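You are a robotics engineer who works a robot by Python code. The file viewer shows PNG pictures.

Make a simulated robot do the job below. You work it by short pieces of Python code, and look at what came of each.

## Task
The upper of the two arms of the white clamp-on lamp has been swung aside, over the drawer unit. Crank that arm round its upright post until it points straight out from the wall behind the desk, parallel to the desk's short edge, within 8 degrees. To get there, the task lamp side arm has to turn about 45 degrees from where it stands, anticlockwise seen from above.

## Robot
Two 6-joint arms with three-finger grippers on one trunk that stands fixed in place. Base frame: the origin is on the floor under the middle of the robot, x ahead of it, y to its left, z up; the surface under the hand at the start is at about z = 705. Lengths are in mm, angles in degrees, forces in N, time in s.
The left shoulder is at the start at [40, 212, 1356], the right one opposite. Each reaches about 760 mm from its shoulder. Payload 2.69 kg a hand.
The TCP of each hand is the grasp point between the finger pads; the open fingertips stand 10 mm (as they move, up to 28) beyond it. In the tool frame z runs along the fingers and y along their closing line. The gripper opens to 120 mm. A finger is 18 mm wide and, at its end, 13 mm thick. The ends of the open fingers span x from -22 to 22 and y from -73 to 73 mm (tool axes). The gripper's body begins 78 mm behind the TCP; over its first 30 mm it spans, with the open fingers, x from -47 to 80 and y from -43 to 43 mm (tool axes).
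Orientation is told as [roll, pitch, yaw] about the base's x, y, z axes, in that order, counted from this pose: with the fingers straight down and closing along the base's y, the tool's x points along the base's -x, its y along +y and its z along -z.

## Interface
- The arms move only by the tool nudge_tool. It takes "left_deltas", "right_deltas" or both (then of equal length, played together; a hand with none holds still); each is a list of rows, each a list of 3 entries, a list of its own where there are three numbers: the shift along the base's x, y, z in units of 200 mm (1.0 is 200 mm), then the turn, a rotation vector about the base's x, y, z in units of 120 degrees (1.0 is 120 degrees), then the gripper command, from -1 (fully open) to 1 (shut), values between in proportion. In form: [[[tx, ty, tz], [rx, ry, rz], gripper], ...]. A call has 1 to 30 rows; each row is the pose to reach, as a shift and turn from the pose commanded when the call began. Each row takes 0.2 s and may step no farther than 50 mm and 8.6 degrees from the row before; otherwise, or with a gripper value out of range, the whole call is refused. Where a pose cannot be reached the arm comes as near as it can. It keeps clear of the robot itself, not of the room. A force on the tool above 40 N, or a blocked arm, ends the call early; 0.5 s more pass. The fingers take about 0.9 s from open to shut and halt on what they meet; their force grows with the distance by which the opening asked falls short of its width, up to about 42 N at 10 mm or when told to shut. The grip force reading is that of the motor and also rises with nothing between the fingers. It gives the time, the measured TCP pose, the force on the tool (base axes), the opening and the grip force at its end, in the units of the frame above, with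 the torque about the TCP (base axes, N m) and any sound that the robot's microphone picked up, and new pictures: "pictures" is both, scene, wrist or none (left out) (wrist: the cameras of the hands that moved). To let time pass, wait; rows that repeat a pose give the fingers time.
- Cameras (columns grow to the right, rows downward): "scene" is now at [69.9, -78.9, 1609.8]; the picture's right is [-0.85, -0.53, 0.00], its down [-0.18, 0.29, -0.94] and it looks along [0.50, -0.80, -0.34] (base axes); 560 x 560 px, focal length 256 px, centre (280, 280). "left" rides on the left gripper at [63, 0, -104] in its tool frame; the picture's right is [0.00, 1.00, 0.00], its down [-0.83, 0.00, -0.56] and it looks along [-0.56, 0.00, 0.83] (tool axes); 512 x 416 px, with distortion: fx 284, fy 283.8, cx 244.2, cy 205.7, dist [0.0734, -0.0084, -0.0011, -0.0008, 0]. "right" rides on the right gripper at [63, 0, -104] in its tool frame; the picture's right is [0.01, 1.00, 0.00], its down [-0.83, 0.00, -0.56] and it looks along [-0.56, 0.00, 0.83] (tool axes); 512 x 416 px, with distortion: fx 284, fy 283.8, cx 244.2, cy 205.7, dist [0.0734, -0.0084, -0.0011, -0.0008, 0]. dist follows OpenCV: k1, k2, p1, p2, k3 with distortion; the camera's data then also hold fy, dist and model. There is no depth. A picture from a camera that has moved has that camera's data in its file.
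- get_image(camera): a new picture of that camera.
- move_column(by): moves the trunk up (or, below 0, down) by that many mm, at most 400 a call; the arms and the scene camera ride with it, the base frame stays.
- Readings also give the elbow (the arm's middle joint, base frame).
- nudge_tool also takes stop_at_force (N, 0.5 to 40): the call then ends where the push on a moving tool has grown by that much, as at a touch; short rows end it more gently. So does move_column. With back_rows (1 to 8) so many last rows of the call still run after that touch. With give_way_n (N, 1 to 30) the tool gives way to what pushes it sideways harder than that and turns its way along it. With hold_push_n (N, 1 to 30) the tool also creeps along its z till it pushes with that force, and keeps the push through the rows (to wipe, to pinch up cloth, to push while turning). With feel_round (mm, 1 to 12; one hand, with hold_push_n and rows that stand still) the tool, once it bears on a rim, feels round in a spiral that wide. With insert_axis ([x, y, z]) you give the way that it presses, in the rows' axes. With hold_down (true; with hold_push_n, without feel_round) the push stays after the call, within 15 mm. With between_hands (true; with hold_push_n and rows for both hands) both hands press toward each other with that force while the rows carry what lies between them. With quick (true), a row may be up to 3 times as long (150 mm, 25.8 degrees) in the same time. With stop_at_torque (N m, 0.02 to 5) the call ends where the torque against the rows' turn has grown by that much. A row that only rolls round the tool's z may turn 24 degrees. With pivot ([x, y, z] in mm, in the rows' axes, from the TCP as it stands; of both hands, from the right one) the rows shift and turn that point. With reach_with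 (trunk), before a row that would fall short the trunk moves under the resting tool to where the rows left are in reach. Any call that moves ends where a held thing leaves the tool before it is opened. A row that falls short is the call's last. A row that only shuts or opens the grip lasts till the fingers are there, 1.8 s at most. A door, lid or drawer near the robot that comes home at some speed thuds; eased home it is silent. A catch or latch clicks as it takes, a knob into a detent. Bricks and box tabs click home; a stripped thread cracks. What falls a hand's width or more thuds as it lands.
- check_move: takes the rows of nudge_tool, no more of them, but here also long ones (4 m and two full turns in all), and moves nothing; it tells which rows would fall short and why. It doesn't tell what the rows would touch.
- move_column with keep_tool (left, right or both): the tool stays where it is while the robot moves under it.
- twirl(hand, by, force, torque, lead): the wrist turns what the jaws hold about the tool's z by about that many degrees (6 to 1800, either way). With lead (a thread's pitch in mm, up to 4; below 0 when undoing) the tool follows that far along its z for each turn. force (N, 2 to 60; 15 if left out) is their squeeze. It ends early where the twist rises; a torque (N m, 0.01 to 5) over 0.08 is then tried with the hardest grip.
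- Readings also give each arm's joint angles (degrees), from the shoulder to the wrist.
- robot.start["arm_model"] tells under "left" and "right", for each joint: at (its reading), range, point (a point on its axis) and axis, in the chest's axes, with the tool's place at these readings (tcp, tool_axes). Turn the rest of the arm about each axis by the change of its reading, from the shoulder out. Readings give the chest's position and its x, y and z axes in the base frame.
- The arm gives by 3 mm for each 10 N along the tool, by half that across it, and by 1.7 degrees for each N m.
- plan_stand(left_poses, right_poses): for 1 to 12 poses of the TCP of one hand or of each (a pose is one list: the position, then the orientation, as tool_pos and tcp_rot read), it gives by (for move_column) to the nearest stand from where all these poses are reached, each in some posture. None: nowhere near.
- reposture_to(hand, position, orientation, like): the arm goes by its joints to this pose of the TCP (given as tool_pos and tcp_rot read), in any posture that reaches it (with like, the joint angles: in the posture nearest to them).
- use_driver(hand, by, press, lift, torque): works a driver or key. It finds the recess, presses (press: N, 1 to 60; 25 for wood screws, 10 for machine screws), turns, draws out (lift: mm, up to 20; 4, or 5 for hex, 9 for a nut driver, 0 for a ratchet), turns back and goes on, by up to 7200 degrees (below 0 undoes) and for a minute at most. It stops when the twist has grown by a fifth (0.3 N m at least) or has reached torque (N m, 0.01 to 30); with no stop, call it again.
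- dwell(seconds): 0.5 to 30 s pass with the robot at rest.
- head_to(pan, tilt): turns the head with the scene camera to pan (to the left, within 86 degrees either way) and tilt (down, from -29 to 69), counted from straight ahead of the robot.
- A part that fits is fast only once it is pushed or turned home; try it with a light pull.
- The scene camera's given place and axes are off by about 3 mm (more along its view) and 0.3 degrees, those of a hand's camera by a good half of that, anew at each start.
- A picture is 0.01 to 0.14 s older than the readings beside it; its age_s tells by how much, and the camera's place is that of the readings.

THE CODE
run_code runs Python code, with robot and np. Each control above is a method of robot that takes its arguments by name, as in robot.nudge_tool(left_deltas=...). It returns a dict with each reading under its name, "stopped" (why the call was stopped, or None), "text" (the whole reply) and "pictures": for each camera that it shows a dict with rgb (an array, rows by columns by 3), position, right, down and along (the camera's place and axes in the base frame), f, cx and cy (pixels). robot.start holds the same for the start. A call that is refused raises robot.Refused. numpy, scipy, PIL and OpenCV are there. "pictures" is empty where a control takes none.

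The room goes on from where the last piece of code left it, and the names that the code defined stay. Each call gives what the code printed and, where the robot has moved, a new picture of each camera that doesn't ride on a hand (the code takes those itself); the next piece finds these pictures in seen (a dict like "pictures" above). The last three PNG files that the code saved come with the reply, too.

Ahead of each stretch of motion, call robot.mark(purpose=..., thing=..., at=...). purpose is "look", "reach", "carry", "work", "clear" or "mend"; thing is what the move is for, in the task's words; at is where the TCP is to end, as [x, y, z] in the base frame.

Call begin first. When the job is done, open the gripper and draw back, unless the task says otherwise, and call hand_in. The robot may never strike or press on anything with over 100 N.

Request:
begin()

```text
The code runs in /workdir/runs/start0.
clock: 0.0
left_tool_pos: [551.1, 211.2, 1293.1]
left_tcp_rot: [0.0, 0.0, 0.1]
left_force: [0.4, -0.9, 0.4]
left_torque: [0.02, 0.04, 0.0]
left_grip_width: 120.1
left_grasp_force: 0.2
left_joint angles: [100.7, 0.0, 0.0, 14.5, 0.0, -115.2, 0.0]
left_elbow: [323.2, 213.3, 1438.6]
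right_tool_pos: [552.9, -211.1, 1137.1]
right_tcp_rot: [0.0, 0.1, 0.1]
right_force: [0.8, 0.1, -0.2]
right_torque: [0.01, 0.01, 0.01]
right_grip_width: 120.0
right_grasp_force: 0.1
right_joint angles: [69.7, 0.0, 0.0, 45.4, 0.0, -115.2, 0.0]
right_elbow: [324.4, -213.1, 1281.8]
trunk travel left (down, up): [-483.0, 14.0]
chest position: [1.2, -1.5, 1356.0]
chest axes: [[1.0, 0.0, -0.0003], [0.0, 1.0, 0.0], [0.0003, 0.0, 1.0]]
head pan, tilt: [-57.9, 20.0]
at 0 s; pictures: scene
```

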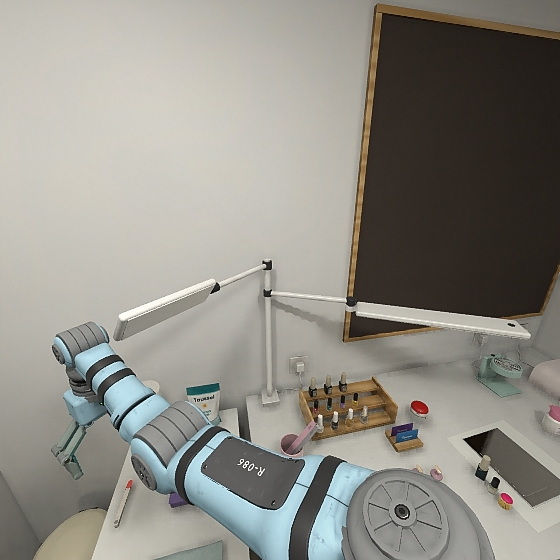

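```python
from PIL import Image
import json
print(robot.start.keys())
print(robot.start['arm_model'])
P={}
for c in ['scene','left','right']:
    r=robot.get_image(camera=c)
    p=r['pictures'][c]
    P[c]=p
    print(c,{k:v for k,v in p.items() if k!='rgb'})
    im=Image.fromarray(p['rgb']); im.resize((im.width*2,im.height*2),Image.LANCZOS).save(f'{c}0.png')
```

```text
dict_keys(['stopped', 'text', 'clock', 'left_tool_pos', 'left_tcp_rot', 'left_force', 'left_torque', 'left_grip_width', 'left_grasp_force', 'left_joint angles', 'left_elbow', 'right_tool_pos', 'right_tcp_rot', 'right_force', 'right_torque', 'right_grip_width', 'right_grasp_force', 'right_joint angles', 'right_elbow', 'trunk travel left (down, up)', 'chest position', 'chest axes', 'head pan, tilt', 'pictures', 'arm_model'])
{'left': {'at': [100.73, 0.0, 0.0, 14.48, -0.01, -115.16, -0.02], 'range': [[-66.0, 170.0], [-23.0, 147.0], [0.0, 0.0], [2.0, 144.0], [-164.0, 164.0], [-115.0, 115.0], [-172.0, 172.0]], 'point': [[39.7, 147.4, 0.1], [39.7, 212.1, 0.1], [126.1, 212.1, 16.5], [322.5, 212.1, 82.0], [403.4, 212.1, 89.5], [550.4, 212.1, 158.7], [550.4, 212.1, 103.7]], 'axis': [[0.0, -1.0, 0.0], [-0.1864, 0.0, 0.9825], [0.0, 0.0, 0.0], [0.0, -1.0, 0.0], [-0.9047, 0.0, -0.4261], [0.0001, -1.0, -0.0002], [-0.001, -0.0002, 1.0]], 'slides': [False, False, False, False, False, False, False], 'tcp': [550.6, 212.1, -61.7], 'tool_axes': [[-1.0, 0.0003, -0.001], [0.0003, 1.0, 0.0002], [0.001, 0.0002, -1.0]]}, 'right': {'at': [69.69, -0.01, 0.0, 45.43, -0.03, -115.17, -0.04], 'range': [[-66.0, 170.0], [-23.0, 147.0], [0.0, 0.0], [2.0, 144.0], [-164.0, 164.0], [-115.0, 115.0], [-172.0, 172.0]], 'point': [[39.7, -147.4, 0.1], [39.7, -212.1, 0.1], [122.1, -212.1, -30.4], [324.2, -212.0, -75.5], [405.2, -212.0, -68.2], [552.2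, -212.0, 0.8], [552.2, -212.0, -54.2]], 'axis': [[0.0, -1.0, 0.0], [-0.3468, 0.0, -0.9379], [0.0, 0.0, 0.0], [0.0001, -1.0, 0.0], [0.9053, 0.0001, 0.4248], [-0.0001, -1.0, 0.0004], [-0.0006, -0.0004, -1.0]], 'slides': [False, False, False, False, False, False, False], 'tcp': [552.1, -212.1, -219.6], 'tool_axes': [[-1.0, -0.0006, 0.0006], [-0.0006, 1.0, -0.0004], [-0.0006, -0.0004, -1.0]]}}
scene {'position': array([  69.9,  -78.9, 1609.8]), 'right': array([-8.472e-01, -5.313e-01,  2.000e-04]), 'down': array([-0.1818,  0.2895, -0.9397]), 'along': array([ 0.4992, -0.7962, -0.3419]), 'f': 256.4, 'cx': 280.0, 'cy': 280.0, 'age_s': 0.04}
left {'position': array([ 488.9,  211.6, 1398.2]), 'right': array([5.7e-03, 1.0e+00, 8.0e-04]), 'down': array([ 0.8314, -0.0052,  0.5557]), 'along': array([ 0.5557, -0.0025, -0.8314]), 'f': 284.0, 'cx': 244.2, 'cy': 205.7, 'fy': 283.8, 'dist': array([ 0.0734, -0.0084, -0.0011, -0.0008,  0.    ]), 'model': 'radial', 'age_s': 0.035}
right {'position': array([ 489.7, -212.1, 1241.7]), 'right': array([-7.2e-03,  1.0e+00,  7.0e-04]), 'down': array([0.8313, 0.0055, 0.5557]), 'along': array([ 0.5557,  0.0045, -0.8313]), 'f': 284.0, 'cx': 244.2, 'cy': 205.7, 'fy': 283.8, 'dist': array([ 0.0734, -0.0084, -0.0011, -0.0008,  0.    ]), 'model': 'radial', 'age_s': 0.049}
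at 0 s; pictures: scene0.png, left0.png, right0.png
```

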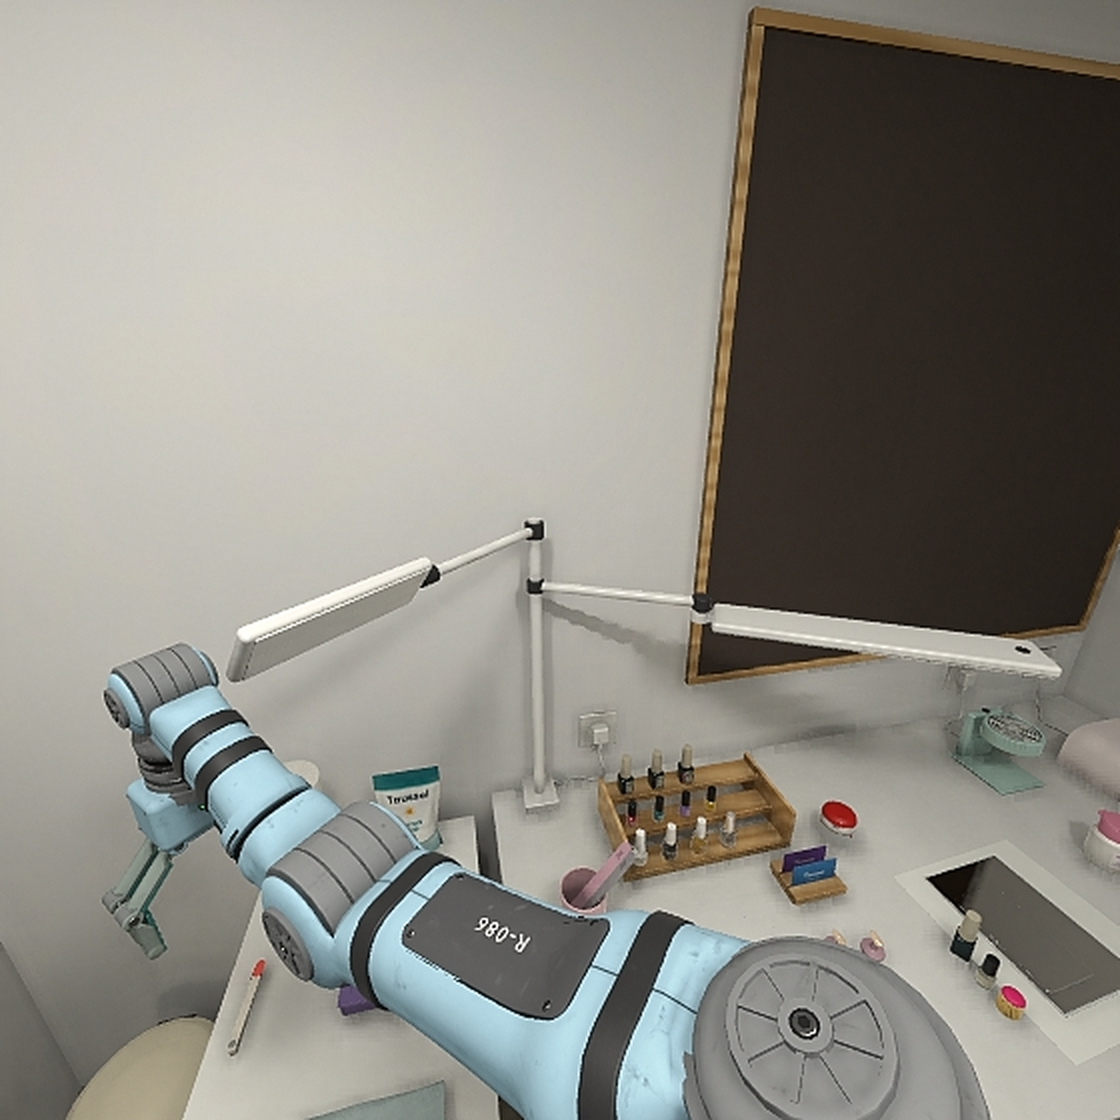

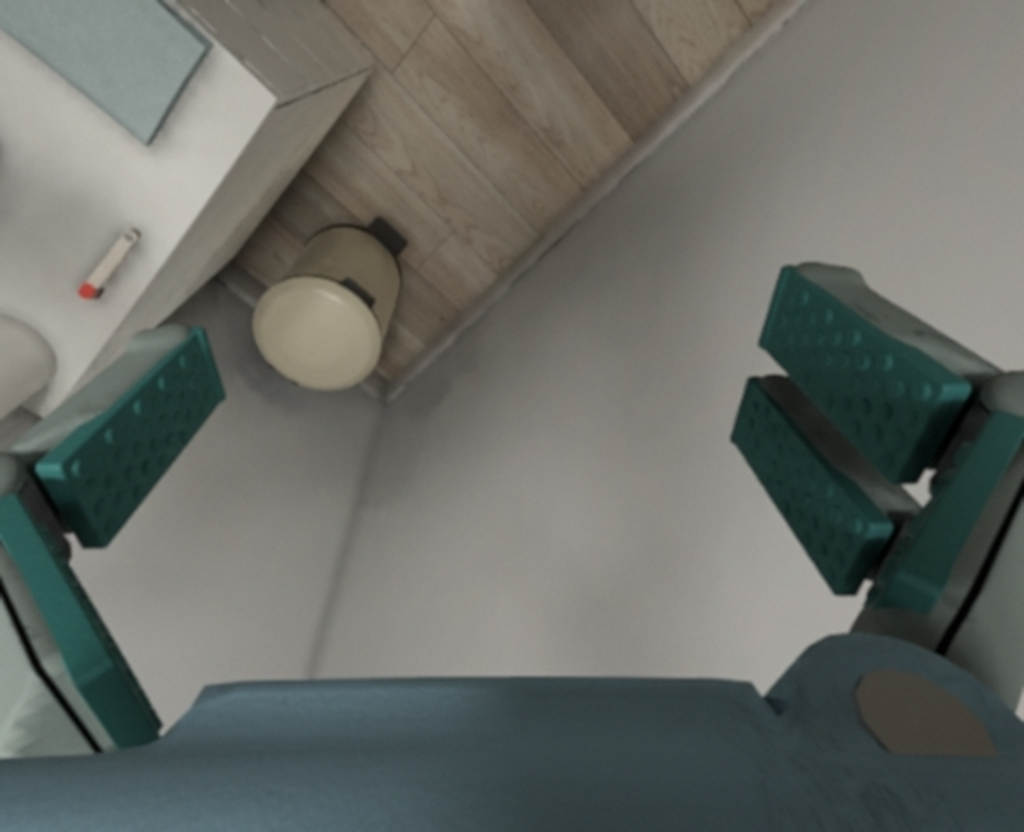

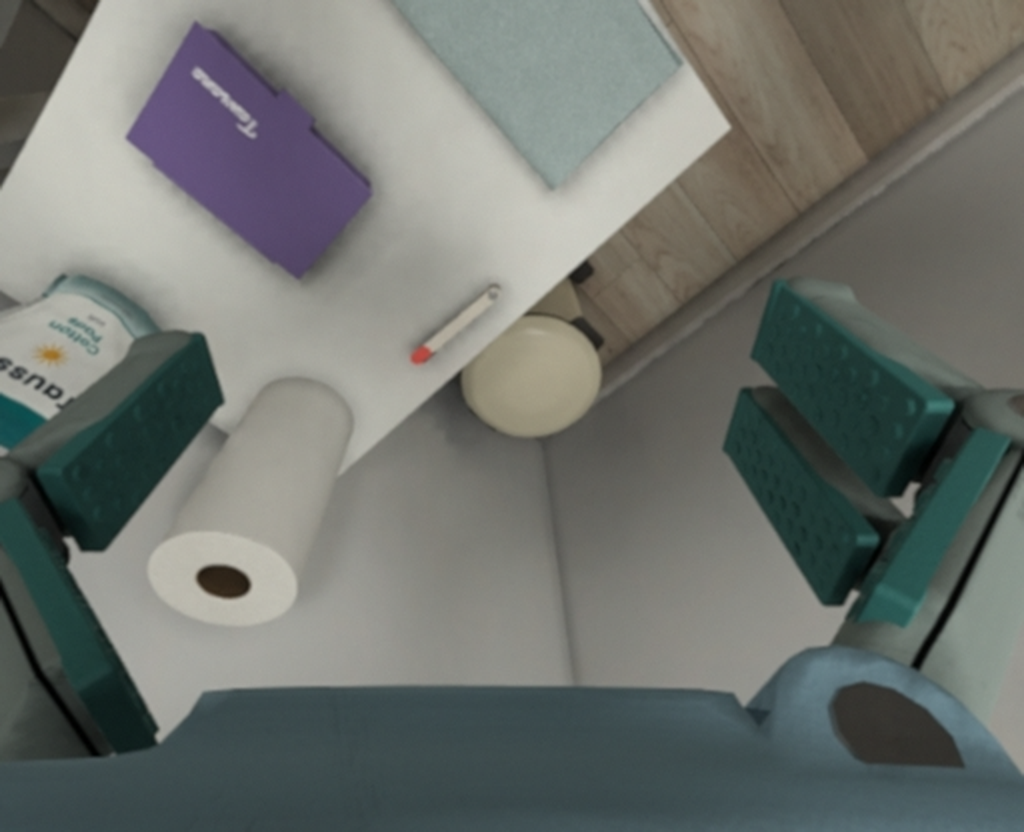

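```python
import cv2
def ray(p,u,v):
    if 'dist' in p:
        K=np.array([[p['f'],0,p['cx']],[0,p.get('fy',p['f']),p['cy']],[0,0,1]])
        x,y=cv2.undistortPoints(np.array([[[u,v]]],float),K,np.array(p['dist']))[0,0]
    else:
        x=(u-p['cx'])/p['f']; y=(v-p['cy'])/p['f']
    d=np.array(p['along'])+x*np.array(p['right'])+y*np.array(p['down'])
    return np.array(p['position'],float),d/np.linalg.norm(d)
def atz(p,u,v,z):
    o,d=ray(p,u,v); return o+d*(z-o[2])/d[2]
def proj(p,X):
    d=np.array(X,float)-p['position']
    c=np.array([d@p['right'],d@p['down'],d@p['along']])
    if 'dist' in p:
        K=np.array([[p['f'],0,p['cx']],[0,p.get('fy',p['f']),p['cy']],[0,0,1]])
        return cv2.projectPoints(c[None],np.zeros(3),np.zeros(3),K,np.array(p['dist']))[0][0,0]
    return np.array([p['cx']+p['f']*c[0]/c[2],p['cy']+p['f']*c[1]/c[2]])
def tri(obs):
    A=np.zeros((3,3));b=np.zeros(3);R=[]
    for p,u,v in obs:
        o,d=ray(p,u,v);M=np.eye(3)-np.outer(d,d);A+=M;b+=M@o;R.append((o,M))
    X=np.linalg.solve(A,b)
    return X,[round(float(np.linalg.norm(M@(X-o))),1) for o,M in R]
def crop(p,box,s,name):
    im=Image.fromarray(p['rgb']).crop(box); im=im.resize((im.width*s,im.height*s),Image.BICUBIC); im.save(name)
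np.set_printoptions(precision=1,suppress=True)
crop(P['scene'],(100,240,300,420),6,'a.png')
crop(P['scene'],(240,240,560,440),4,'b.png')
S,L,R=P['scene'],P['left'],P['right']
print('pen red',tri([(S,129.5,484),(L,44,145.5),(R,210,178)]))
print('pen end',tri([(S,116,526),(L,68,116),(R,248,144)]))
print('corner',tri([(L,138,51),(R,365.5,63.5)]))
for p,pts in [(R,[(365.5,63.5),(170,237),(325,0)]),(L,[(138,51),(23,207),(88,0)]),(R,[(49,0),(0,92)]),(S,[(91,559),(128,455),(237,408),(222,410)])]:
    print([atz(p,u,v,705) for u,v in pts])
```

```text
pen red (array([ 768.9, -283.5,  715. ]), [3.9, 3.9, 4.1])
pen end (array([ 697.5, -204.8,  708.3]), [3.5, 3.4, 3.3])
corner (array([560.1, -10.4, 709.1]), [1.3, 1.3])
[array([562. ,  -8.8, 705. ]), array([ 941.6, -389.4,  705. ]), array([478.5, -91. , 705. ])]
[array([559.2, -11.6, 705. ]), array([ 953.4, -416.4,  705. ]), array([477.9, -85.8, 705. ])]
[array([ 486.7, -498.6,  705. ]), array([ 616.8, -629.9,  705. ])]
[array([ 683.8, -138.3,  705. ]), array([ 877.1, -339.9,  705. ]), array([ 684.1, -706.5,  705. ]), array([ 731.8, -664. ,  705. ])]
at 0 s; pictures: a.png, b.png
```

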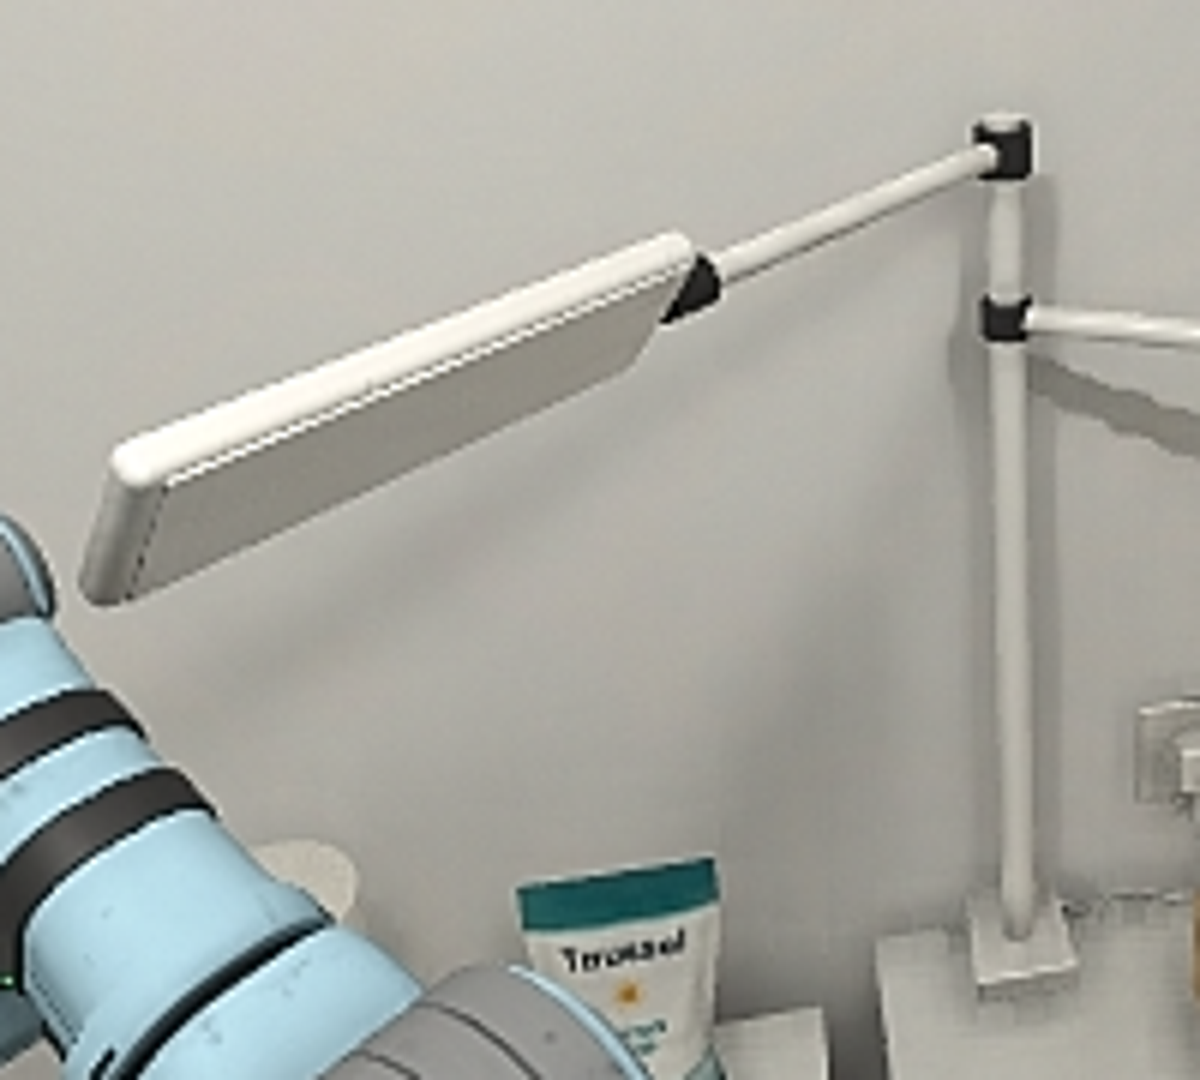

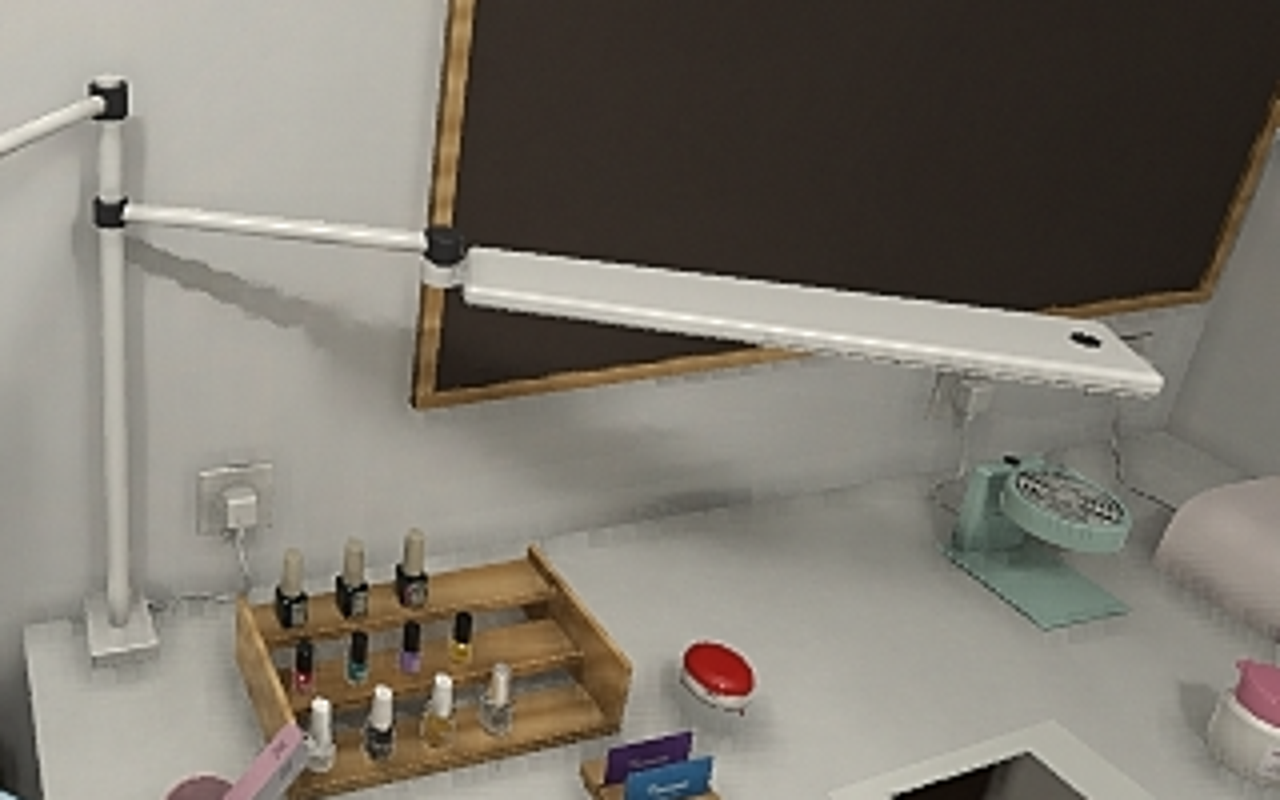

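```python
for z in [720,740,760,780]:
    c=atz(S,246.3,396.3,z); e=atz(S,250,440,z); b=atz(S,531,348,z)
    post=atz(S,269.6,395,z+15)
    print(z,'corner',c,'edge',np.degrees(np.arctan2(*(e-c)[[1,0]])),'back',np.degrees(np.arctan2(*(c-b)[[1,0]])),np.linalg.norm(c-b),'post',post, 'wall off',np.array([-.7,.714])@c[:2])
    o,d=ray(S,267.3,265.2); t=np.linalg.norm(post[:2]-o[:2])/np.linalg.norm(d[:2]); top=o+d*t
    o,d=ray(S,267.6,293); t=np.linalg.norm(post[:2]-o[:2])/np.linalg.norm(d[:2]); low=o+d*t
    j=atz(S,219,286.5,top[2]); en=atz(S,119,327,top[2])
    print('  top',top,'low',low,'joint',j,'end',en,np.degrees(np.arctan2(*(j-top)[[1,0]])),np.degrees(np.arctan2(*(en-top)[[1,0]])))
print(np.array([-.7,.714])@np.array([684.1,-706.5]))
# board edges
for a,b in [((377,4),(559,32.5)),((344,341.5),(542,314.5))]:
    n=np.cross(ray(S,*a)[1],ray(S,*b)[1]); h=np.cross(n,[0,0,1]); print(np.degrees(np.arctan2(h[1],h[0]))%180)
```

```text
720 corner [ 681.6 -768.2  720. ] edge 132.76979474942829 back 44.89616655008019 1667.8136429666952 post [ 587.9 -817.8  735. ] wall off -1025.6087420010585
  top [ 588.  -817.7 1339.6] low [ 588.6 -817.3 1229.2] joint [ 584.1 -568.3 1339.6] end [ 594.2 -294.1 1339.6] 90.89641344633088 89.33170198001737
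740 corner [ 667.9 -752.7  740. ] edge 132.76979474942829 back 44.8961665500802 1630.3262605669042 post [ 576.1 -800.9  755. ] wall off -1004.922202509014
  top [ 576.2 -800.8 1345.8] low [ 576.8 -800.4 1237.9] joint [ 572.4 -557.1 1345.8] end [ 582.2 -289.1 1345.8] 90.89641344633085 89.33170198001737
760 corner [ 654.1 -737.2  760. ] edge 132.76979474942823 back 44.89616655008019 1592.8388781671133 post [ 564.2 -784.   775. ] wall off -984.2356630169697
  top [ 564.4 -783.9 1352. ] low [ 564.9 -783.5 1246.6] joint [ 560.6 -545.9 1352. ] end [ 570.2 -284.2 1352. ] 90.89641344633085 89.33170198001737
780 corner [ 640.4 -721.7  780. ] edge 132.76979474942823 back 44.8961665500802 1555.3514957673224 post [ 552.4 -767.1  795. ] wall off -963.5491235249251
  top [ 552.5 -767.  1358.1] low [ 553.  -766.7 1255.3] joint [ 548.9 -534.7 1358.1] end [ 558.2 -279.3 1358.1] 90.89641344633083 89.33170198001736
-983.311
44.255345872118625
44.92665820466299
at 0 s; pictures: none, as the robot has not moved
```

```python
from scipy.spatial.transform import Rotation as Rot
from scipy.optimize import least_squares
AM=robot.start['arm_model']['right']
print('lower joint',atz(S,351,301,1246),'lower end',atz(S,524,329,1225))
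for u,v in [(121.5,317),(117.5,337.5)]:
    o,d=ray(S,u,v); print('end',o+d*(-290-o[1])/d[1])
for u,v in [(212,281),(203,300)]:
    o,d=ray(S,u,v); print('in',o+d*(-520-o[1])/d[1])
def fk(q,chest=np.array([1.2,-1.5,1356.])):
    Rm=np.eye(3);t=np.zeros(3);pts=[]
    for i in range(7):
        p=np.array(AM['point'][i]);a=np.array(AM['axis'][i])
        pts.append(Rm@p+t+chest)
        if i==2: continue
        Ri=Rot.from_rotvec(a/np.linalg.norm(a)*np.radians(q[i]-AM['at'][i])).as_matrix()
        t=t+Rm@(p-Ri@p);Rm=Rm@Ri
    return Rm@np.array(AM['tcp'])+t+chest,Rm@np.array(AM['tool_axes']).T,np.array(pts)
idx=[0,1,3,4,5,6]
lo=np.array(AM['range'])[idx,0];hi=np.array(AM['range'])[idx,1]
def ik(pos,Rt,q0,cz=1356.):
    ch=np.array([1.2,-1.5,cz])
    def f(x):
        q=np.zeros(7);q[idx]=x
        p,Rm,_=fk(q,ch)
        return np.r_[p-pos,200*Rot.from_matrix(Rm@Rt.T).as_rotvec()]
    s=least_squares(f,np.clip(np.array(q0)[idx],lo+.01,hi-.01),bounds=(lo,hi),max_nfev=40)
    q=np.zeros(7);q[idx]=s.x
    return q,np.linalg.norm(s.fun)
post=np.array([565.,-785.,1351.])
def grasp(th,r,beta,el,flip):
    th=np.radians(th);e=np.array([np.cos(th),np.sin(th),0]);p=np.array([np.sin(th),-np.cos(th),0]);u=np.array([0,0,1.])
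    b=np.radians(beta);l=np.radians(el)
    z=-e*np.sin(b)+np.cos(b)*(p*np.cos(l)+u*np.sin(l))
    y=flip*(-p*np.sin(l)+u*np.cos(l))
    return post+r*e,np.c_[np.cross(y,z),y,z]
def seg(a,b,n): return a+np.linspace(0,1,n)[:,None]*(b-a)
def clear(q,cz,th):
    p,Rm,pts=fk(q,np.array([1.2,-1.5,cz]))
    e=np.array([np.cos(np.radians(th)),np.sin(np.radians(th)),0])
    head=seg(post+260*e,post+490*e,12)
    low=seg(np.array([565,-785,1246.]),np.array([-20,-950,1225.]),20)
    arm=np.r_[seg(pts[1],pts[3],8),seg(pts[3],pts[5],8)]
    def dd(A,B): return np.min(np.linalg.norm(A[:,None]-B[None],axis=2))
    def box(B):
        l=(B-p)@Rm
        d=np.maximum(np.maximum(np.array([-47,-45,-190])-l,l-np.array([90,45,-78])),0)
        return np.min(np.linalg.norm(d,axis=1))
    return np.array([dd(arm,head)-55-35,box(head)-35,dd(arm,low)-55-35,box(low)-35])
import time;t0=time.time()
for r,beta,el,cz in [(190,30,45,1200),(190,30,45,1100),(190,35,45,1150),(200,25,45,1150),(200,30,30,1200),(200,30,60,1150),(180,35,50,1150),(350,0,0,1356),(350,10,20,1250),(350,15,30,1200),(330,15,35,1200),(330,20,35,1250),(330,20,35,1356)]:
  for flip in [1,-1]:
    print(r,beta,el,cz,flip)
    best=None
    for q0 in [[60,45,0,50,90,60,0],[60,45,0,50,-90,-60,0],[60,45,0,50,90,-60,0],[60,45,0,50,-90,60,0]]:
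        q,er=ik(*grasp(90,r,beta,el,flip),q0,cz)
        sc=er*100+np.abs(q-np.array(AM['at'])).sum()*.01
        if best is None or sc<best[0]: best=(sc,q)
    q=best[1]
    for th in [90,112,135]:
        q,er=ik(*grasp(th,r,beta,el,flip),q,cz)
        print('   ',th,q,round(er,1),clear(q,cz,th))
print(time.time()-t0)
```

```text
lower joint [ 286.8 -877.7 1246. ] lower end [-182.4 -999.  1225. ]
end [ 563.8 -290.  1373.1]
end [ 602.5 -290.  1314.1]
in [ 557.5 -520.  1376.8]
in [ 601.1 -520.  1311.5]
190 30 45 1200 1
    90 [ 54.8  41.3   0.   67.3 105.4  16.8  26.5] 0.0 [100.9 -11.9 237.1 156.3]
    112 [29.8 69.5  0.  78.8 83.6 13.3 94.1] 0.0 [100.9 -11.9 194.8 148.8]
    135 [-20.3 101.2   0.   51.5  73.   62.3 167.3] 0.0 [ 87.1 -11.9 107.2  97.4]
190 30 45 1200 -1
    90 [ 54.8  41.3   0.   67.3 -74.6 -16.8  26.6] 0.0 [100.9  10.1 237.1 123.6]
    112 [ 29.8  69.5   0.   78.8 -96.3 -13.3  94.1] 0.0 [100.9  10.1 194.9 109.1]
    135 [ -20.2  101.2    0.    51.6 -107.1  -62.2  167.3] 0.0 [ 87.2  10.1 107.4  54.7]
190 30 45 1100 1
    90 [ 73.5  38.6   0.   60.5 143.   12.8 -20.1] 0.0 [100.9 -11.9 237.1 156.3]
    112 [ 58.7  61.7   0.   72.8  67.1 -11.1  96.5] 0.0 [100.9 -11.9 194.8 148.8]
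    135 [ 75.1  68.5   0.   42.2 129.6 -50.   44.5] 0.0 [100.9 -11.9 107.3  97.4]
190 30 45 1100 -1
    90 [ 73.5  38.6   0.   60.5 -37.1 -12.8 -20. ] 0.0 [100.9  10.1 237.1 123.6]
    112 [ 58.7  61.7   0.   72.8  67.1 -11.1 -83.5] 0.0 [100.9  10.1 194.8 109.1]
    135 [  75.1   68.5    0.    42.2  129.7  -50.  -135.6] 0.0 [100.9  10.1 107.3  54.7]
190 35 45 1150 1
    90 [ 64.8  37.9   0.   66.1 126.8  20.6  -1.6] 0.0 [ 90.6 -21.  249.9 164.1]
    112 [ 42.7  66.5   0.   81.6 164.   10.8   8. ] 1.0 [ 91.4 -20.3 211.2 156.6]
    135 [ 44.3  78.1   0.   54.3 164.  -36.1  31.2] 6.3 [ 90.7 -22.7 116.6 104.7]
190 35 45 1150 -1
    90 [ 64.8  37.9   0.   66.1 -53.3 -20.6  -1.5] 0.0 [ 90.7   2.7 249.9 133.8]
    112 [ 43.   66.4   0.   81.5 -13.6 -10.8   5.5] 0.0 [ 90.7   2.7 211.1 118.2]
    135 [30.9 84.1  0.  58.9  8.3 32.1 17. ] 0.0 [ 90.7   2.7 124.4  66.9]
200 25 45 1150 1
    90 [ 61.5  42.1   0.   66.1 120.3   9.4   9.8] 0.0 [109.9  -1.3 232.4 158.3]
    112 [ 44.7  66.8   0.   73.8 164.   -6.5   7.9] 7.6 [104.8  -5.9 184.4 149.1]
    135 [ 56.2  72.4   0.   43.  157.8 -53.1  28.4] 0.0 [109.9  -1.3  99.1  90.9]
200 25 45 1150 -1
    90 [ 61.5  42.1   0.   66.1 -59.7  -9.4   9.9] 0.0 [110.   16.1 232.3 123. ]
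    112 [ 41.5  67.9   0.   75.3  20.3   6.6 -26.7] 0.0 [110.   16.1 188.  109.9]
    135 [ 56.2  72.4   0.   42.9 -22.3  53.2  28.4] 0.0 [109.9  16.1  99.   50.1]
200 30 30 1200 1
    90 [ 53.6  45.    0.   78.7 164.   26.3 -35. ] 3.2 [100.5 -12.5 254.5 172.3]
    112 [ 12.2  90.    0.   83.9 108.4  14.6  84.6] 1.7 [ 99.8 -12.6 199.9 156.9]
    135 [-15.5 101.4   0.   46.1  54.1  61.2 172. ] 13.8 [ 86.8 -10.4  96.6 102.5]
200 30 30 1200 -1
    90 [ 53.7  45.5   0.   78.9 -13.  -26.7 -37.3] 0.0 [101.1   9.1 253.8 140.7]
    112 [ 12.2  90.    0.   83.9 -71.6 -14.6  84.6] 1.7 [ 99.8   7.9 200.  116.8]
    135 [32.5 83.4  0.  48.5 -9.5 51.3 21.6] 0.0 [101.1   9.1 101.   65.1]
200 30 60 1150 1
    90 [67.3 34.4  0.  51.8 55.9 25.1 73.5] 0.0 [101.1 -11.7 240.1 163.4]
    112 [44.3 58.3  0.  76.6 82.5 15.5 88.7] 0.0 [101.1 -11.7 213.1 159.3]
    135 [ -9.7 100.1   0.   63.   85.6  56.2 158.2] 0.0 [101.1 -11.7 140.3 107.2]
200 30 60 1150 -1
    90 [  67.3   34.4    0.    51.8 -124.1  -25.    73.5] 0.0 [101.1   9.1 240.1 127.7]
    112 [ 44.3  58.3   0.   76.6 -97.5 -15.5  88.6] 0.0 [101.    9.1 213.2 118.4]
    135 [  26.    80.3    0.    63.3 -137.9  -35.3  172. ] 0.4 [101.    9.  141.   65.7]
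180 35 50 1150 1
    90 [ 66.7  37.1   0.   59.3 100.4  18.7  26.5] 0.0 [ 90.6 -22.3 238.  152.9]
    112 [ 46.1  62.2   0.   77.  140.1   8.3  29.7] 0.0 [ 90.6 -22.3 203.5 147.1]
    135 [ 48.3  74.1   0.   52.4 164.  -34.9  29.8] 5.6 [ 90.3 -20.9 115.3  96.2]
180 35 50 1150 -1
    90 [ 66.7  37.1   0.   59.2 -79.6 -18.7  26.6] 0.0 [ 90.6   2.1 238.  121.7]
    112 [ 46.1  62.2   0.   77.  -40.   -8.2  29.8] 0.0 [ 90.6   2.1 203.5 108.5]
    135 [40.8 77.1  0.  56.5 -2.7 31.3 22.2] 0.0 [ 90.6   2.1 122.1  57.1]
350 0 0 1356 1
    90 [ 27.7  56.7   0.  103.3  40.6 -36.6 108.9] 0.0 [130.5  43.  321.6 283.6]
    112 [ -5.2  91.1   0.   74.2   8.6  49.6 172. ] 59.6 [ 94.9   1.  184.3 191.1]
    135 [-19.6  94.4   0.   33.5  17.2 106.5 172. ] 23.1 [ 61.7  43.6 111.4 124.4]
350 0 0 1356 -1
    90 [ 27.7  56.7   0.  103.3  40.6 -36.6 -71.1] 0.0 [130.5  43.  321.6 243. ]
    112 [-2.  90.   0.  74.1  2.8 49.5 -3. ] 59.4 [ 94.9   0.6 186.4 153. ]
    135 [ -2.4  90.    0.   34.7   1.7 104.8  -1.4] 22.1 [ 66.1  41.5 114.3  95.6]
350 10 20 1250 1
    90 [ 39.   45.4   0.  105.2  10.4 -36.2 124.2] 0.0 [127.1  26.3 340.4 290.5]
    112 [ -0.3  90.    0.   90.1  57.1  33.7 127.9] 69.5 [ 87.2  -4.4 221.9 232.7]
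    135 [-21.2  97.4   0.   36.2  42.8 101.8 172. ] 57.2 [ 75.9  47.6  81.3 111.5]
350 10 20 1250 -1
    90 [ 39.   45.4   0.  105.2  10.4 -36.2 -55.8] 0.0 [127.1  33.7 340.4 250.7]
    112 [ -0.3  90.    0.   90.2  57.4  33.8 -52.3] 69.5 [ 87.3  -3.1 222.2 190. ]
    135 [14.5 90.   0.  36.9  7.4 95.7 11.2] 48.5 [93.3 50.  89.5 80.3]
350 15 30 1200 1
    90 [ 46.2  37.5   0.  102.1  -4.2 -34.  129.3] 0.0 [122.9  17.8 351.8 294.9]
    112 [ 26.8  81.3   0.  105.4   9.4 -11.8 172. ] 68.1 [ 56.9 -35.  292.1 280.1]
    135 [-11.3  96.7   0.   43.7  46.1  91.8 172. ] 72.2 [106.8  42.6  90.7 112.9]
350 15 30 1200 -1
    90 [ 46.2  37.5   0.  102.1  -4.2 -34.  -50.7] 0.0 [122.9  28.8 351.8 255.6]
    112 [  5.2  90.    0.  108.8 -64.  -35.3  69.6] 54.8 [ 84.7 -12.  298.3 238.8]
    135 [ -11.3   96.7    0.    43.7 -133.9  -91.8  172. ] 72.2 [106.8  43.   90.7  75.2]
330 15 35 1200 1
    90 [ 44.6  38.7   0.   96.7 164.   24.  -37.1] 2.8 [123.1  18.  331.  274. ]
    112 [  2.   90.    0.  101.4  99.8  39.1  88.1] 41.7 [100.1  -6.3 268.1 255. ]
    135 [-10.3  95.3   0.   46.6  48.8  87.5 172. ] 57.2 [111.6  37.6  95.9 108.9]
330 15 35 1200 -1
    90 [ 44.8  39.2   0.   96.9 -13.4 -24.5 -39.1] 0.0 [122.9  29.  330.1 234.2]
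    112 [  2.   90.    0.  101.4 -80.2 -39.1  88.1] 41.7 [100.1   4.1 268.1 212.4]
    135 [ -10.3   95.3    0.    46.6 -131.2  -87.5  172. ] 57.2 [111.6  40.2  96.   70.9]
330 20 35 1250 1
    90 [ 38.   35.5   0.   98.4 146.3  26.7 -22.4] 0.0 [117.1   8.1 346.5 281.5]
    112 [ -9.6  90.    0.  108.4 109.8  53.3  75.6] 39.0 [ 99.9  -9.8 298.4 269. ]
    135 [-13.4  90.9   0.   45.7  46.6  89.  172. ] 65.0 [ 96.6  39.7  94.1 105.1]
330 20 35 1250 -1
    90 [ 38.   35.5   0.   98.4 -33.7 -26.7 -22.4] 0.0 [117.1  22.5 346.5 243.7]
    112 [ -9.6  90.    0.  108.4 -70.2 -53.3  75.6] 39.0 [ 99.9   4.2 298.4 227.3]
    135 [ -13.4   90.9    0.    45.7 -133.5  -89.   172. ] 65.1 [96.6 44.4 94.1 67.3]
330 20 35 1356 1
    90 [ 25.3  32.2   0.   92.3 102.8  22.5  20.7] 0.0 [117.1   8.1 346.5 281.5]
    112 [-30.9  90.    0.  105.5  99.   67.6  84.6] 12.4 [114.3   5.4 294.6 269.7]
    135 [-45.3  90.    0.   59.1  68.8  98.9 147.5] 39.9 [ 73.5  32.3 139.9 141.9]
330 20 35 1356 -1
    90 [ 25.3  32.2   0.   92.2 -77.2 -22.5  20.7] 0.0 [117.1  22.5 346.5 243.7]
    112 [-30.9  90.    0.  105.5 -81.  -67.6  84.6] 12.4 [114.3  19.6 294.7 227.8]
    135 [ -45.3   90.     0.    59.1 -111.2  -98.9  147.5] 39.9 [ 73.4  41.6 139.9 100.7]
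3.077303886413574
at 0 s; pictures: none, as the robot has not moved
```

```python
def smin(q,cz):
    ch=np.array([1.2,-1.5,cz]);p0,R0,_=fk(q,ch);J=[]
    for i in idx:
        qq=q.copy();qq[i]+=.1;p,Rm,_=fk(qq,ch)
        J.append(np.r_[(p-p0)/300,Rot.from_matrix(Rm@R0.T).as_rotvec()]/np.radians(.1))
    return np.linalg.svd(np.array(J))[1][-1]
res=[];t0=time.time()
for r in [195]:
 for beta in [22,30]:
  for el in [35,50,65]:
   for cz in [1356,1300,1250,1200,1150,1100,1050,1000]:
    for flip in [-1]:
     for q0 in [[60,45,0,60,90,30,0],[60,45,0,60,-70,-30,0]]:
      q=np.array(q0,float);Q=[];ok=True;cl=[];sm=[]
      for th in np.linspace(90,135,7):
        q,er=ik(*grasp(th,r,beta,el,flip),q,cz)
        if er>.5: ok=False;break
        Q.append(q);cl.append(clear(q,cz,th));sm.append(smin(q,cz))
      if ok:
        Q=np.array(Q);res.append((min(sm),r,beta,el,cz,flip,Q[0],Q[-1],np.min(cl,0),np.abs(np.diff(Q,axis=0)).max()))
res.sort(key=lambda a:-a[0])
for a in res[:30]: print(round(a[0],3),*a[1:-1],round(a[-1]))
print(time.time()-t0)
```

```text
0.094 195 30 65 1250 -1 [ 61.3  32.1   0.   37.   39.1  45.9 -82.9] [ 16.   71.4   0.   60.4  50.5  49.3 -17.3] [100.9   9.5 144.8  62.2] 20
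0.094 195 30 65 1250 -1 [  61.3   32.2    0.    37.1 -140.9  -45.9   97.1] [  16.    71.4    0.    60.4 -129.4  -49.3  162.7] [100.9   9.5 144.8  62.2] 20
0.087 195 30 50 1356 -1 [ 42.3  34.9   0.   50.7  50.3  38.3 -93.3] [17.6 64.5  0.  41.5 23.  63.4 -6.3] [ 62.3   9.5 118.8  59.9] 21
0.083 195 22 65 1150 -1 [ 75.1  35.    0.   31.1  19.5  39.6 -69.9] [50.8 65.7  0.  46.1  7.5 47.4 10.3] [114.4  20.3 123.1  50.4] 19
0.08 195 30 50 1300 -1 [  44.7   37.2    0.    59.    61.8   30.4 -105.8] [11.9 72.6  0.  51.4 33.8 55.8 -8.8] [ 92.9   9.5 118.8  59.9] 23
0.08 195 30 50 1300 -1 [  44.7   37.2    0.    59.  -118.2  -30.4   74.2] [  11.8   72.6    0.    51.5 -146.1  -55.8  171.1] [ 92.9   9.5 118.9  59.9] 23
0.079 195 22 65 1200 -1 [ 69.3  34.9   0.   29.9  21.9  45.9 -69.3] [41.1 65.2  0.  45.4 17.8 53.4  3.2] [114.4  20.3 123.1  50.4] 19
0.077 195 30 65 1200 -1 [ 65.4  32.8   0.   41.2  41.6  38.8 -88.1] [ 20.5  75.2   0.   62.9  51.2  42.6 -16.5] [100.9   9.5 144.8  62.2] 22
0.077 195 30 65 1200 -1 [  65.4   32.8    0.    41.3 -138.3  -38.8   91.9] [  20.4   75.3    0.    62.9 -128.7  -42.6  163.5] [100.9   9.5 144.8  62.2] 21
0.071 195 30 35 1100 -1 [ 74.1  40.2   0.   66.8  -4.  -24.7 -56.3] [  91.6   66.6    0.    33.4  108.1  -64.3 -134.7] [100.9   9.5 100.   59.7] 32
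0.071 195 30 35 1100 -1 [ 74.1  40.2   0.   66.8  -4.  -24.7 -56.3] [  91.6   66.6    0.    33.4  108.1  -64.3 -134.7] [100.9   9.5 100.   59.7] 32
0.069 195 30 35 1356 -1 [  33.6   41.7    0.    70.2   90.6   22.8 -134.5] [15.5 70.7  0.  40.  12.  63.6 -2.8] [ 59.6   9.5 100.   59.7] 31
0.068 195 30 65 1150 -1 [ 72.   32.8   0.   41.   41.3  33.3 -91.1] [32.3 75.   0.  62.7 39.3 33.4 -8.3] [100.9   9.5 144.8  62.2] 25
0.068 195 30 65 1150 -1 [  72.    32.8    0.    41.  -138.6  -33.3   88.9] [  32.3   75.     0.    62.7 -140.6  -33.4  171.6] [100.9   9.5 144.8  62.2] 25
0.067 195 22 50 1200 -1 [ 55.3  42.    0.   59.2  47.6  17.4 -93.1] [50.8 68.3  0.  35.5 -8.9 61.4 16.7] [114.4  20.3  93.1  40.9] 23
0.061 195 22 65 1100 -1 [ 84.9  34.3   0.   25.2  12.6  37.1 -67.7] [ 65.4  63.7   0.   43.1 -11.1  44.4  21.4] [114.4  20.3 123.1  50.4] 22
0.061 195 22 50 1250 -1 [ 49.2  41.4   0.   57.5  44.3  24.5 -87.9] [43.7 66.6  0.  32.2 -1.6 67.  10.4] [91.5 20.3 93.1 40.9] 23
0.059 195 30 65 1300 -1 [  61.6   30.7    0.    25.  -146.7  -56.1  104.8] [  16.2   65.6    0.    54.9 -136.   -55.1  165.2] [ 99.1   9.5 144.8  62.2] 25
0.059 195 30 65 1300 -1 [ 61.6  30.7   0.   24.9  33.3  56.2 -75.1] [ 16.2  65.6   0.   54.8  43.9  55.2 -14.8] [ 99.1   9.5 144.8  62.2] 25
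0.048 195 30 50 1250 -1 [  49.3   38.6    0.    62.8   72.3   24.7 -117.9] [10.6 79.1  0.  55.7 39.9 50.9 -9. ] [100.9   9.5 118.8  59.9] 26
0.048 195 30 50 1250 -1 [  49.3   38.6    0.    62.8 -107.6  -24.6   62. ] [-33.6 100.9   0.   55.8 -91.5 -73.1 159. ] [ 62.8   9.5 118.9  59.9] 36
0.048 195 30 65 1100 -1 [ 81.   32.    0.   36.2  36.9  29.7 -90.9] [50.3 70.8  0.  59.9  7.9 25.8 14. ] [100.9   9.5 144.8  62.2] 36
0.042 195 30 50 1050 -1 [ 84.4  34.7   0.   50.1 -62.7  -8.6   0.7] [  87.9   64.     0.    40.7  117.   -48.5 -128.3] [100.9   9.5 118.9  59.9] 61
0.042 195 30 50 1050 -1 [ 84.4  34.7   0.   50.1 -62.7  -8.6   0.7] [  87.9   64.     0.    40.7  117.   -48.5 -128.3] [100.9   9.5 118.9  59.9] 61
0.04 195 22 50 1150 -1 [ 63.3  41.6   0.   58.2  47.   10.9 -95.8] [ 65.9  67.2   0.   33.5 -25.4  60.   25.6] [114.4  20.3  93.1  40.9] 34
0.037 195 30 50 1150 -1 [ 63.8  38.4   0.   62.3 -84.1 -15.4  32.6] [ -10.4  102.     0.    55.2 -107.7  -54.8  168.2] [100.9   9.5 118.9  59.9] 58
0.037 195 30 50 1150 -1 [  63.8   38.4    0.    62.3   95.9   15.4 -147.4] [38.2 78.   0.  55.2  4.7 37.9 17. ] [100.9   9.5 118.8  59.9] 58
0.037 195 30 35 1150 -1 [ 63.3  42.8   0.   72.4 -13.  -23.  -41. ] [-12.6 105.8   0.   43.8  54.1  57.8   1.6] [ 97.3   9.5 100.   59.7] 41
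0.037 195 30 35 1150 -1 [ 63.3  42.8   0.   72.4 -13.  -23.  -41. ] [-12.6 105.8   0.   43.8  54.1  57.8   1.6] [ 97.3   9.5 100.   59.7] 41
0.03 195 22 65 1250 -1 [ 69.1  33.8   0.   18.5  19.1  57.1 -65.4] [36.9 62.4  0.  40.8 20.2 61.1  0.5] [110.   20.3 123.1  50.4] 26
7.345366477966309
at 0 s; pictures: none, as the robot has not moved
```

```python
q=np.array([50,35,0,55,55,35,-100.])
for th in np.linspace(90,135,7):
    q,er=ik(*grasp(th,190,30,56,-1),q,1271); print(th,q,round(er,1),round(smin(q,1271),3),clear(q,1271,th))
robot.mark(purpose='reach',thing='upper arm of the lamp',at=[553,-211,1052])
r=robot.move_column(by=-85)
print(r['text'])
S1=robot.get_image(camera='scene')['pictures']['scene']
print({k:v for k,v in S1.items() if k!='rgb'})
crop(S1,(100,210,300,390),6,'a.png')
```

```text
90.0 [ 51.7  35.8   0.   51.4  51.6  34.5 -95.5] 0.0 0.123 [100.9  10.1 232.3 118.8]
97.5 [ 42.   42.7   0.   63.5  60.6  29.7 -92.5] 0.0 0.123 [100.9  10.1 226.5 118.8]
105.0 [ 33.6  50.5   0.   70.   64.5  28.8 -83.1] 0.0 0.121 [100.9  10.1 215.7 116.6]
112.5 [ 25.5  58.6   0.   72.3  63.5  31.1 -68. ] 0.0 0.12 [100.9  10.1 200.  108.1]
120.0 [ 18.   66.1   0.   70.5  59.4  36.6 -50. ] 0.0 0.112 [100.9  10.1 179.1  93.7]
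127.5 [ 13.4  71.2   0.   64.6  51.6  43.8 -30.6] 0.0 0.096 [100.9  10.1 153.9  76.8]
135.0 [17.2 71.6  0.  53.3 35.7 51.8 -8.6] 0.0 0.084 [100.9  10.1 125.   57. ]
clock: 1.6
left_tool_pos: [549.8, 211.4, 1210.3]
left_tcp_rot: [0.0, 0.0, 0.1]
left_force: [-0.3, 0.0, -0.1]
left_torque: [0.05, -0.02, 0.0]
left_grip_width: 120.1
left_grasp_force: 0.0
left_joint angles: [100.9, 0.0, 0.0, 14.4, 0.0, -115.3, 0.0]
left_elbow: [320.8, 209.2, 1355.3]
right_tool_pos: [553.0, -211.6, 1052.5]
right_tcp_rot: [0.0, 0.1, 0.1]
right_force: [-0.7, 0.1, -1.2]
right_torque: [0.01, 0.04, 0.01]
right_grip_width: 120.0
right_grasp_force: 0.1
right_joint angles: [69.9, 0.0, 0.0, 45.3, 0.0, -115.2, 0.0]
right_elbow: [326.4, -213.0, 1196.8]
trunk travel left (down, up): [-398.0, 99.0]
chest position: [0.4, -0.6, 1270.3]
chest axes: [[1.0, 0.0, 0.0], [0.0, 1.0, 0.0], [0.0, 0.0, 1.0]]
head pan, tilt: [-57.9, 20.0]
{'position': array([  69.5,  -78.9, 1524.4]), 'right': array([-0.8, -0.5,  0. ]), 'down': array([-0.2,  0.3, -0.9]), 'along': array([ 0.5, -0.8, -0.3]), 'f': 256.4, 'cx': 280.0, 'cy': 280.0, 'age_s': 0.037}
at 2 s; pictures: scene, a.png
```

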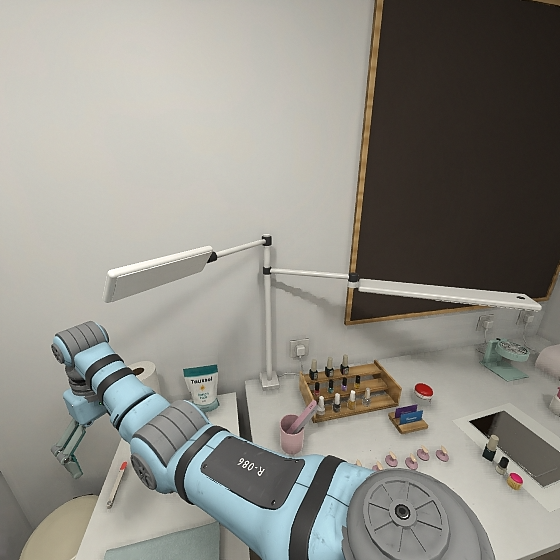

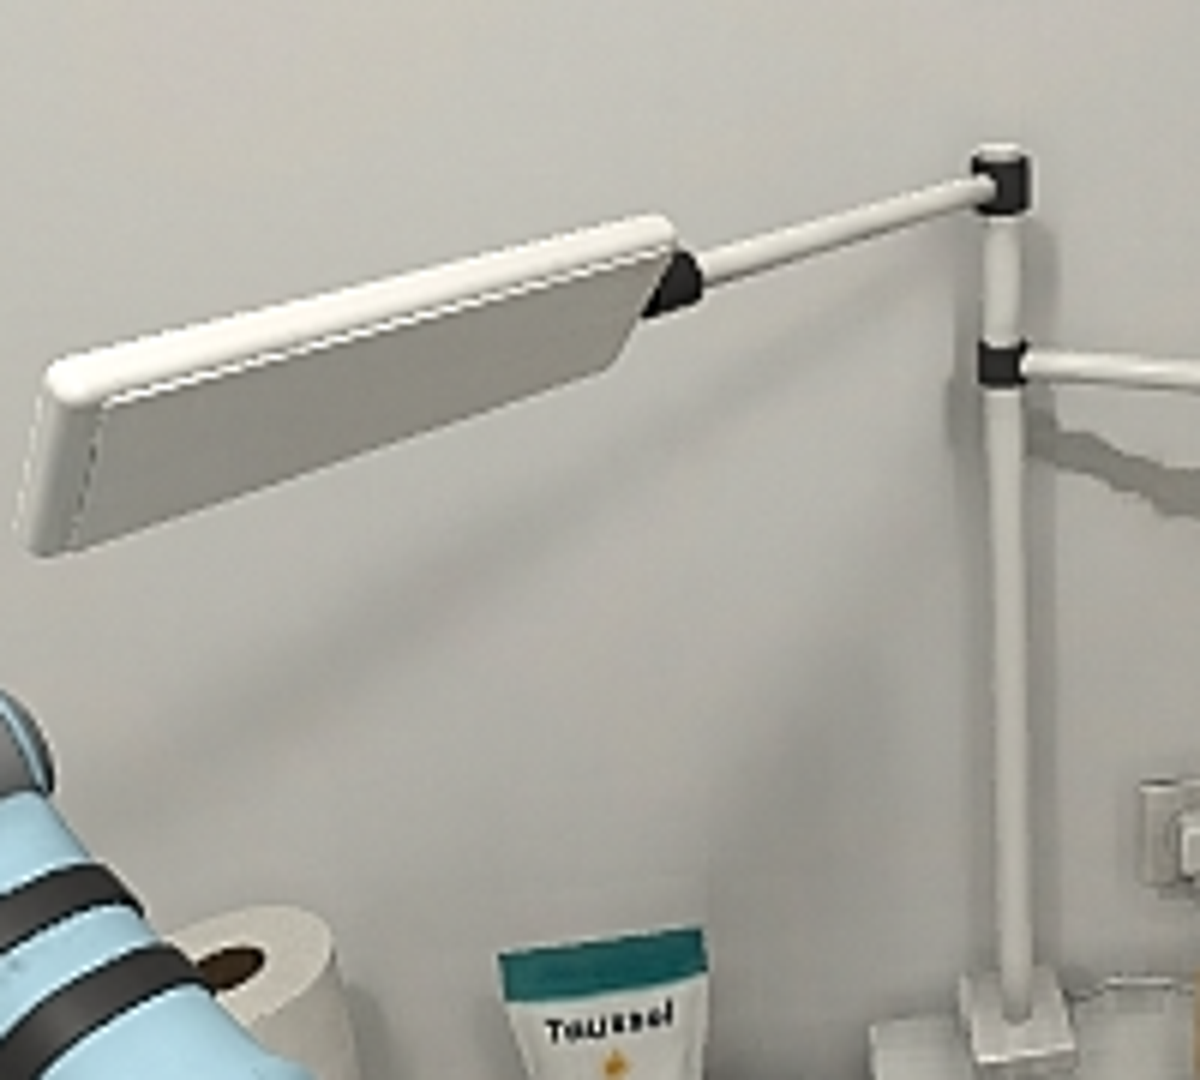

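```python
def c0(x,y): return (S,100+x/6-.5,240+y/6-.5)
def c1(x,y): return (S1,100+x/6-.5,210+y/6-.5)
for n,a,b in [('hub',(1003,151),(1001,185)),('lowhub',(1006,319),(1002,365)),('rodend',(720,273),(702,273)),('headend top',(135,462),(72,378)),('headend bot',(103,603),(46,556)),('diff corner',(168,487),(108,404)),('head in top',(678,234),(655,215)),('deskcorner',(878,938),(872,1025)),('clamp',(976,983),(975,1060))]:
    print(n,tri([c0(*a),c1(*b)]))
def blob(p,u,v,w=7,thr=110):
    g=p['rgb'].astype(float).mean(2);u0,v0=int(round(u)),int(round(v))
    sub=g[v0-w:v0+w+1,u0-w:u0+w+1];W=np.clip(thr-sub,0,60)
    yy,xx=np.mgrid[v0-w:v0+w+1,u0-w:u0+w+1]
    return (p,(W*xx).sum()/W.sum(),(W*yy).sum()/W.sum())
for n,a,b in [('hub',(1003,151),(1001,185)),('lowhub',(1006,319),(1002,365)),('knuckle',(695,290),(675,287))]:
    A=blob(*c0(*a));B=blob(*c1(*b));print(n,A[1:],B[1:],tri([A,B]))
```

```text
hub (array([ 564.3, -780.6, 1354.7]), [0.3, 0.3])
lowhub (array([ 567.4, -783.8, 1247.3]), [0.4, 0.4])
rodend (array([ 563.6, -550.4, 1354.3]), [0.4, 0.4])
headend top (array([ 540.2, -280.9, 1385. ]), [0.0, 0.0])
headend bot (array([ 595. , -284.6, 1313.6]), [0.1, 0.1])
diff corner (array([ 529.4, -283.8, 1378.2]), [0.1, 0.1])
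head in top (array([ 540.3, -505.9, 1391.2]), [0.7, 0.7])
deskcorner (array([ 673.8, -756.2,  736.6]), [0.2, 0.2])
clamp (array([ 549.8, -712.2,  799.3]), [0.7, 0.7])
hub (np.float64(267.61375854214117), np.float64(264.99599088838266)) (np.float64(266.8986643688065), np.float64(240.67031451960358)) (array([ 561.7, -781.4, 1353.8]), [0.4, 0.4])
lowhub (np.float64(266.93985050221914), np.float64(293.1207661761271)) (np.float64(266.27527284753614), np.float64(270.5009370521442)) (array([ 561.4, -773.8, 1250.4]), [0.3, 0.3])
knuckle (np.float64(215.4414201183432), np.float64(288.1374932759548)) (np.float64(212.28377332530744), np.float64(257.30140166824316)) (array([ 556.4, -528.2, 1354. ]), [0.3, 0.3])
at 2 s; pictures: none, as the robot has not moved
```

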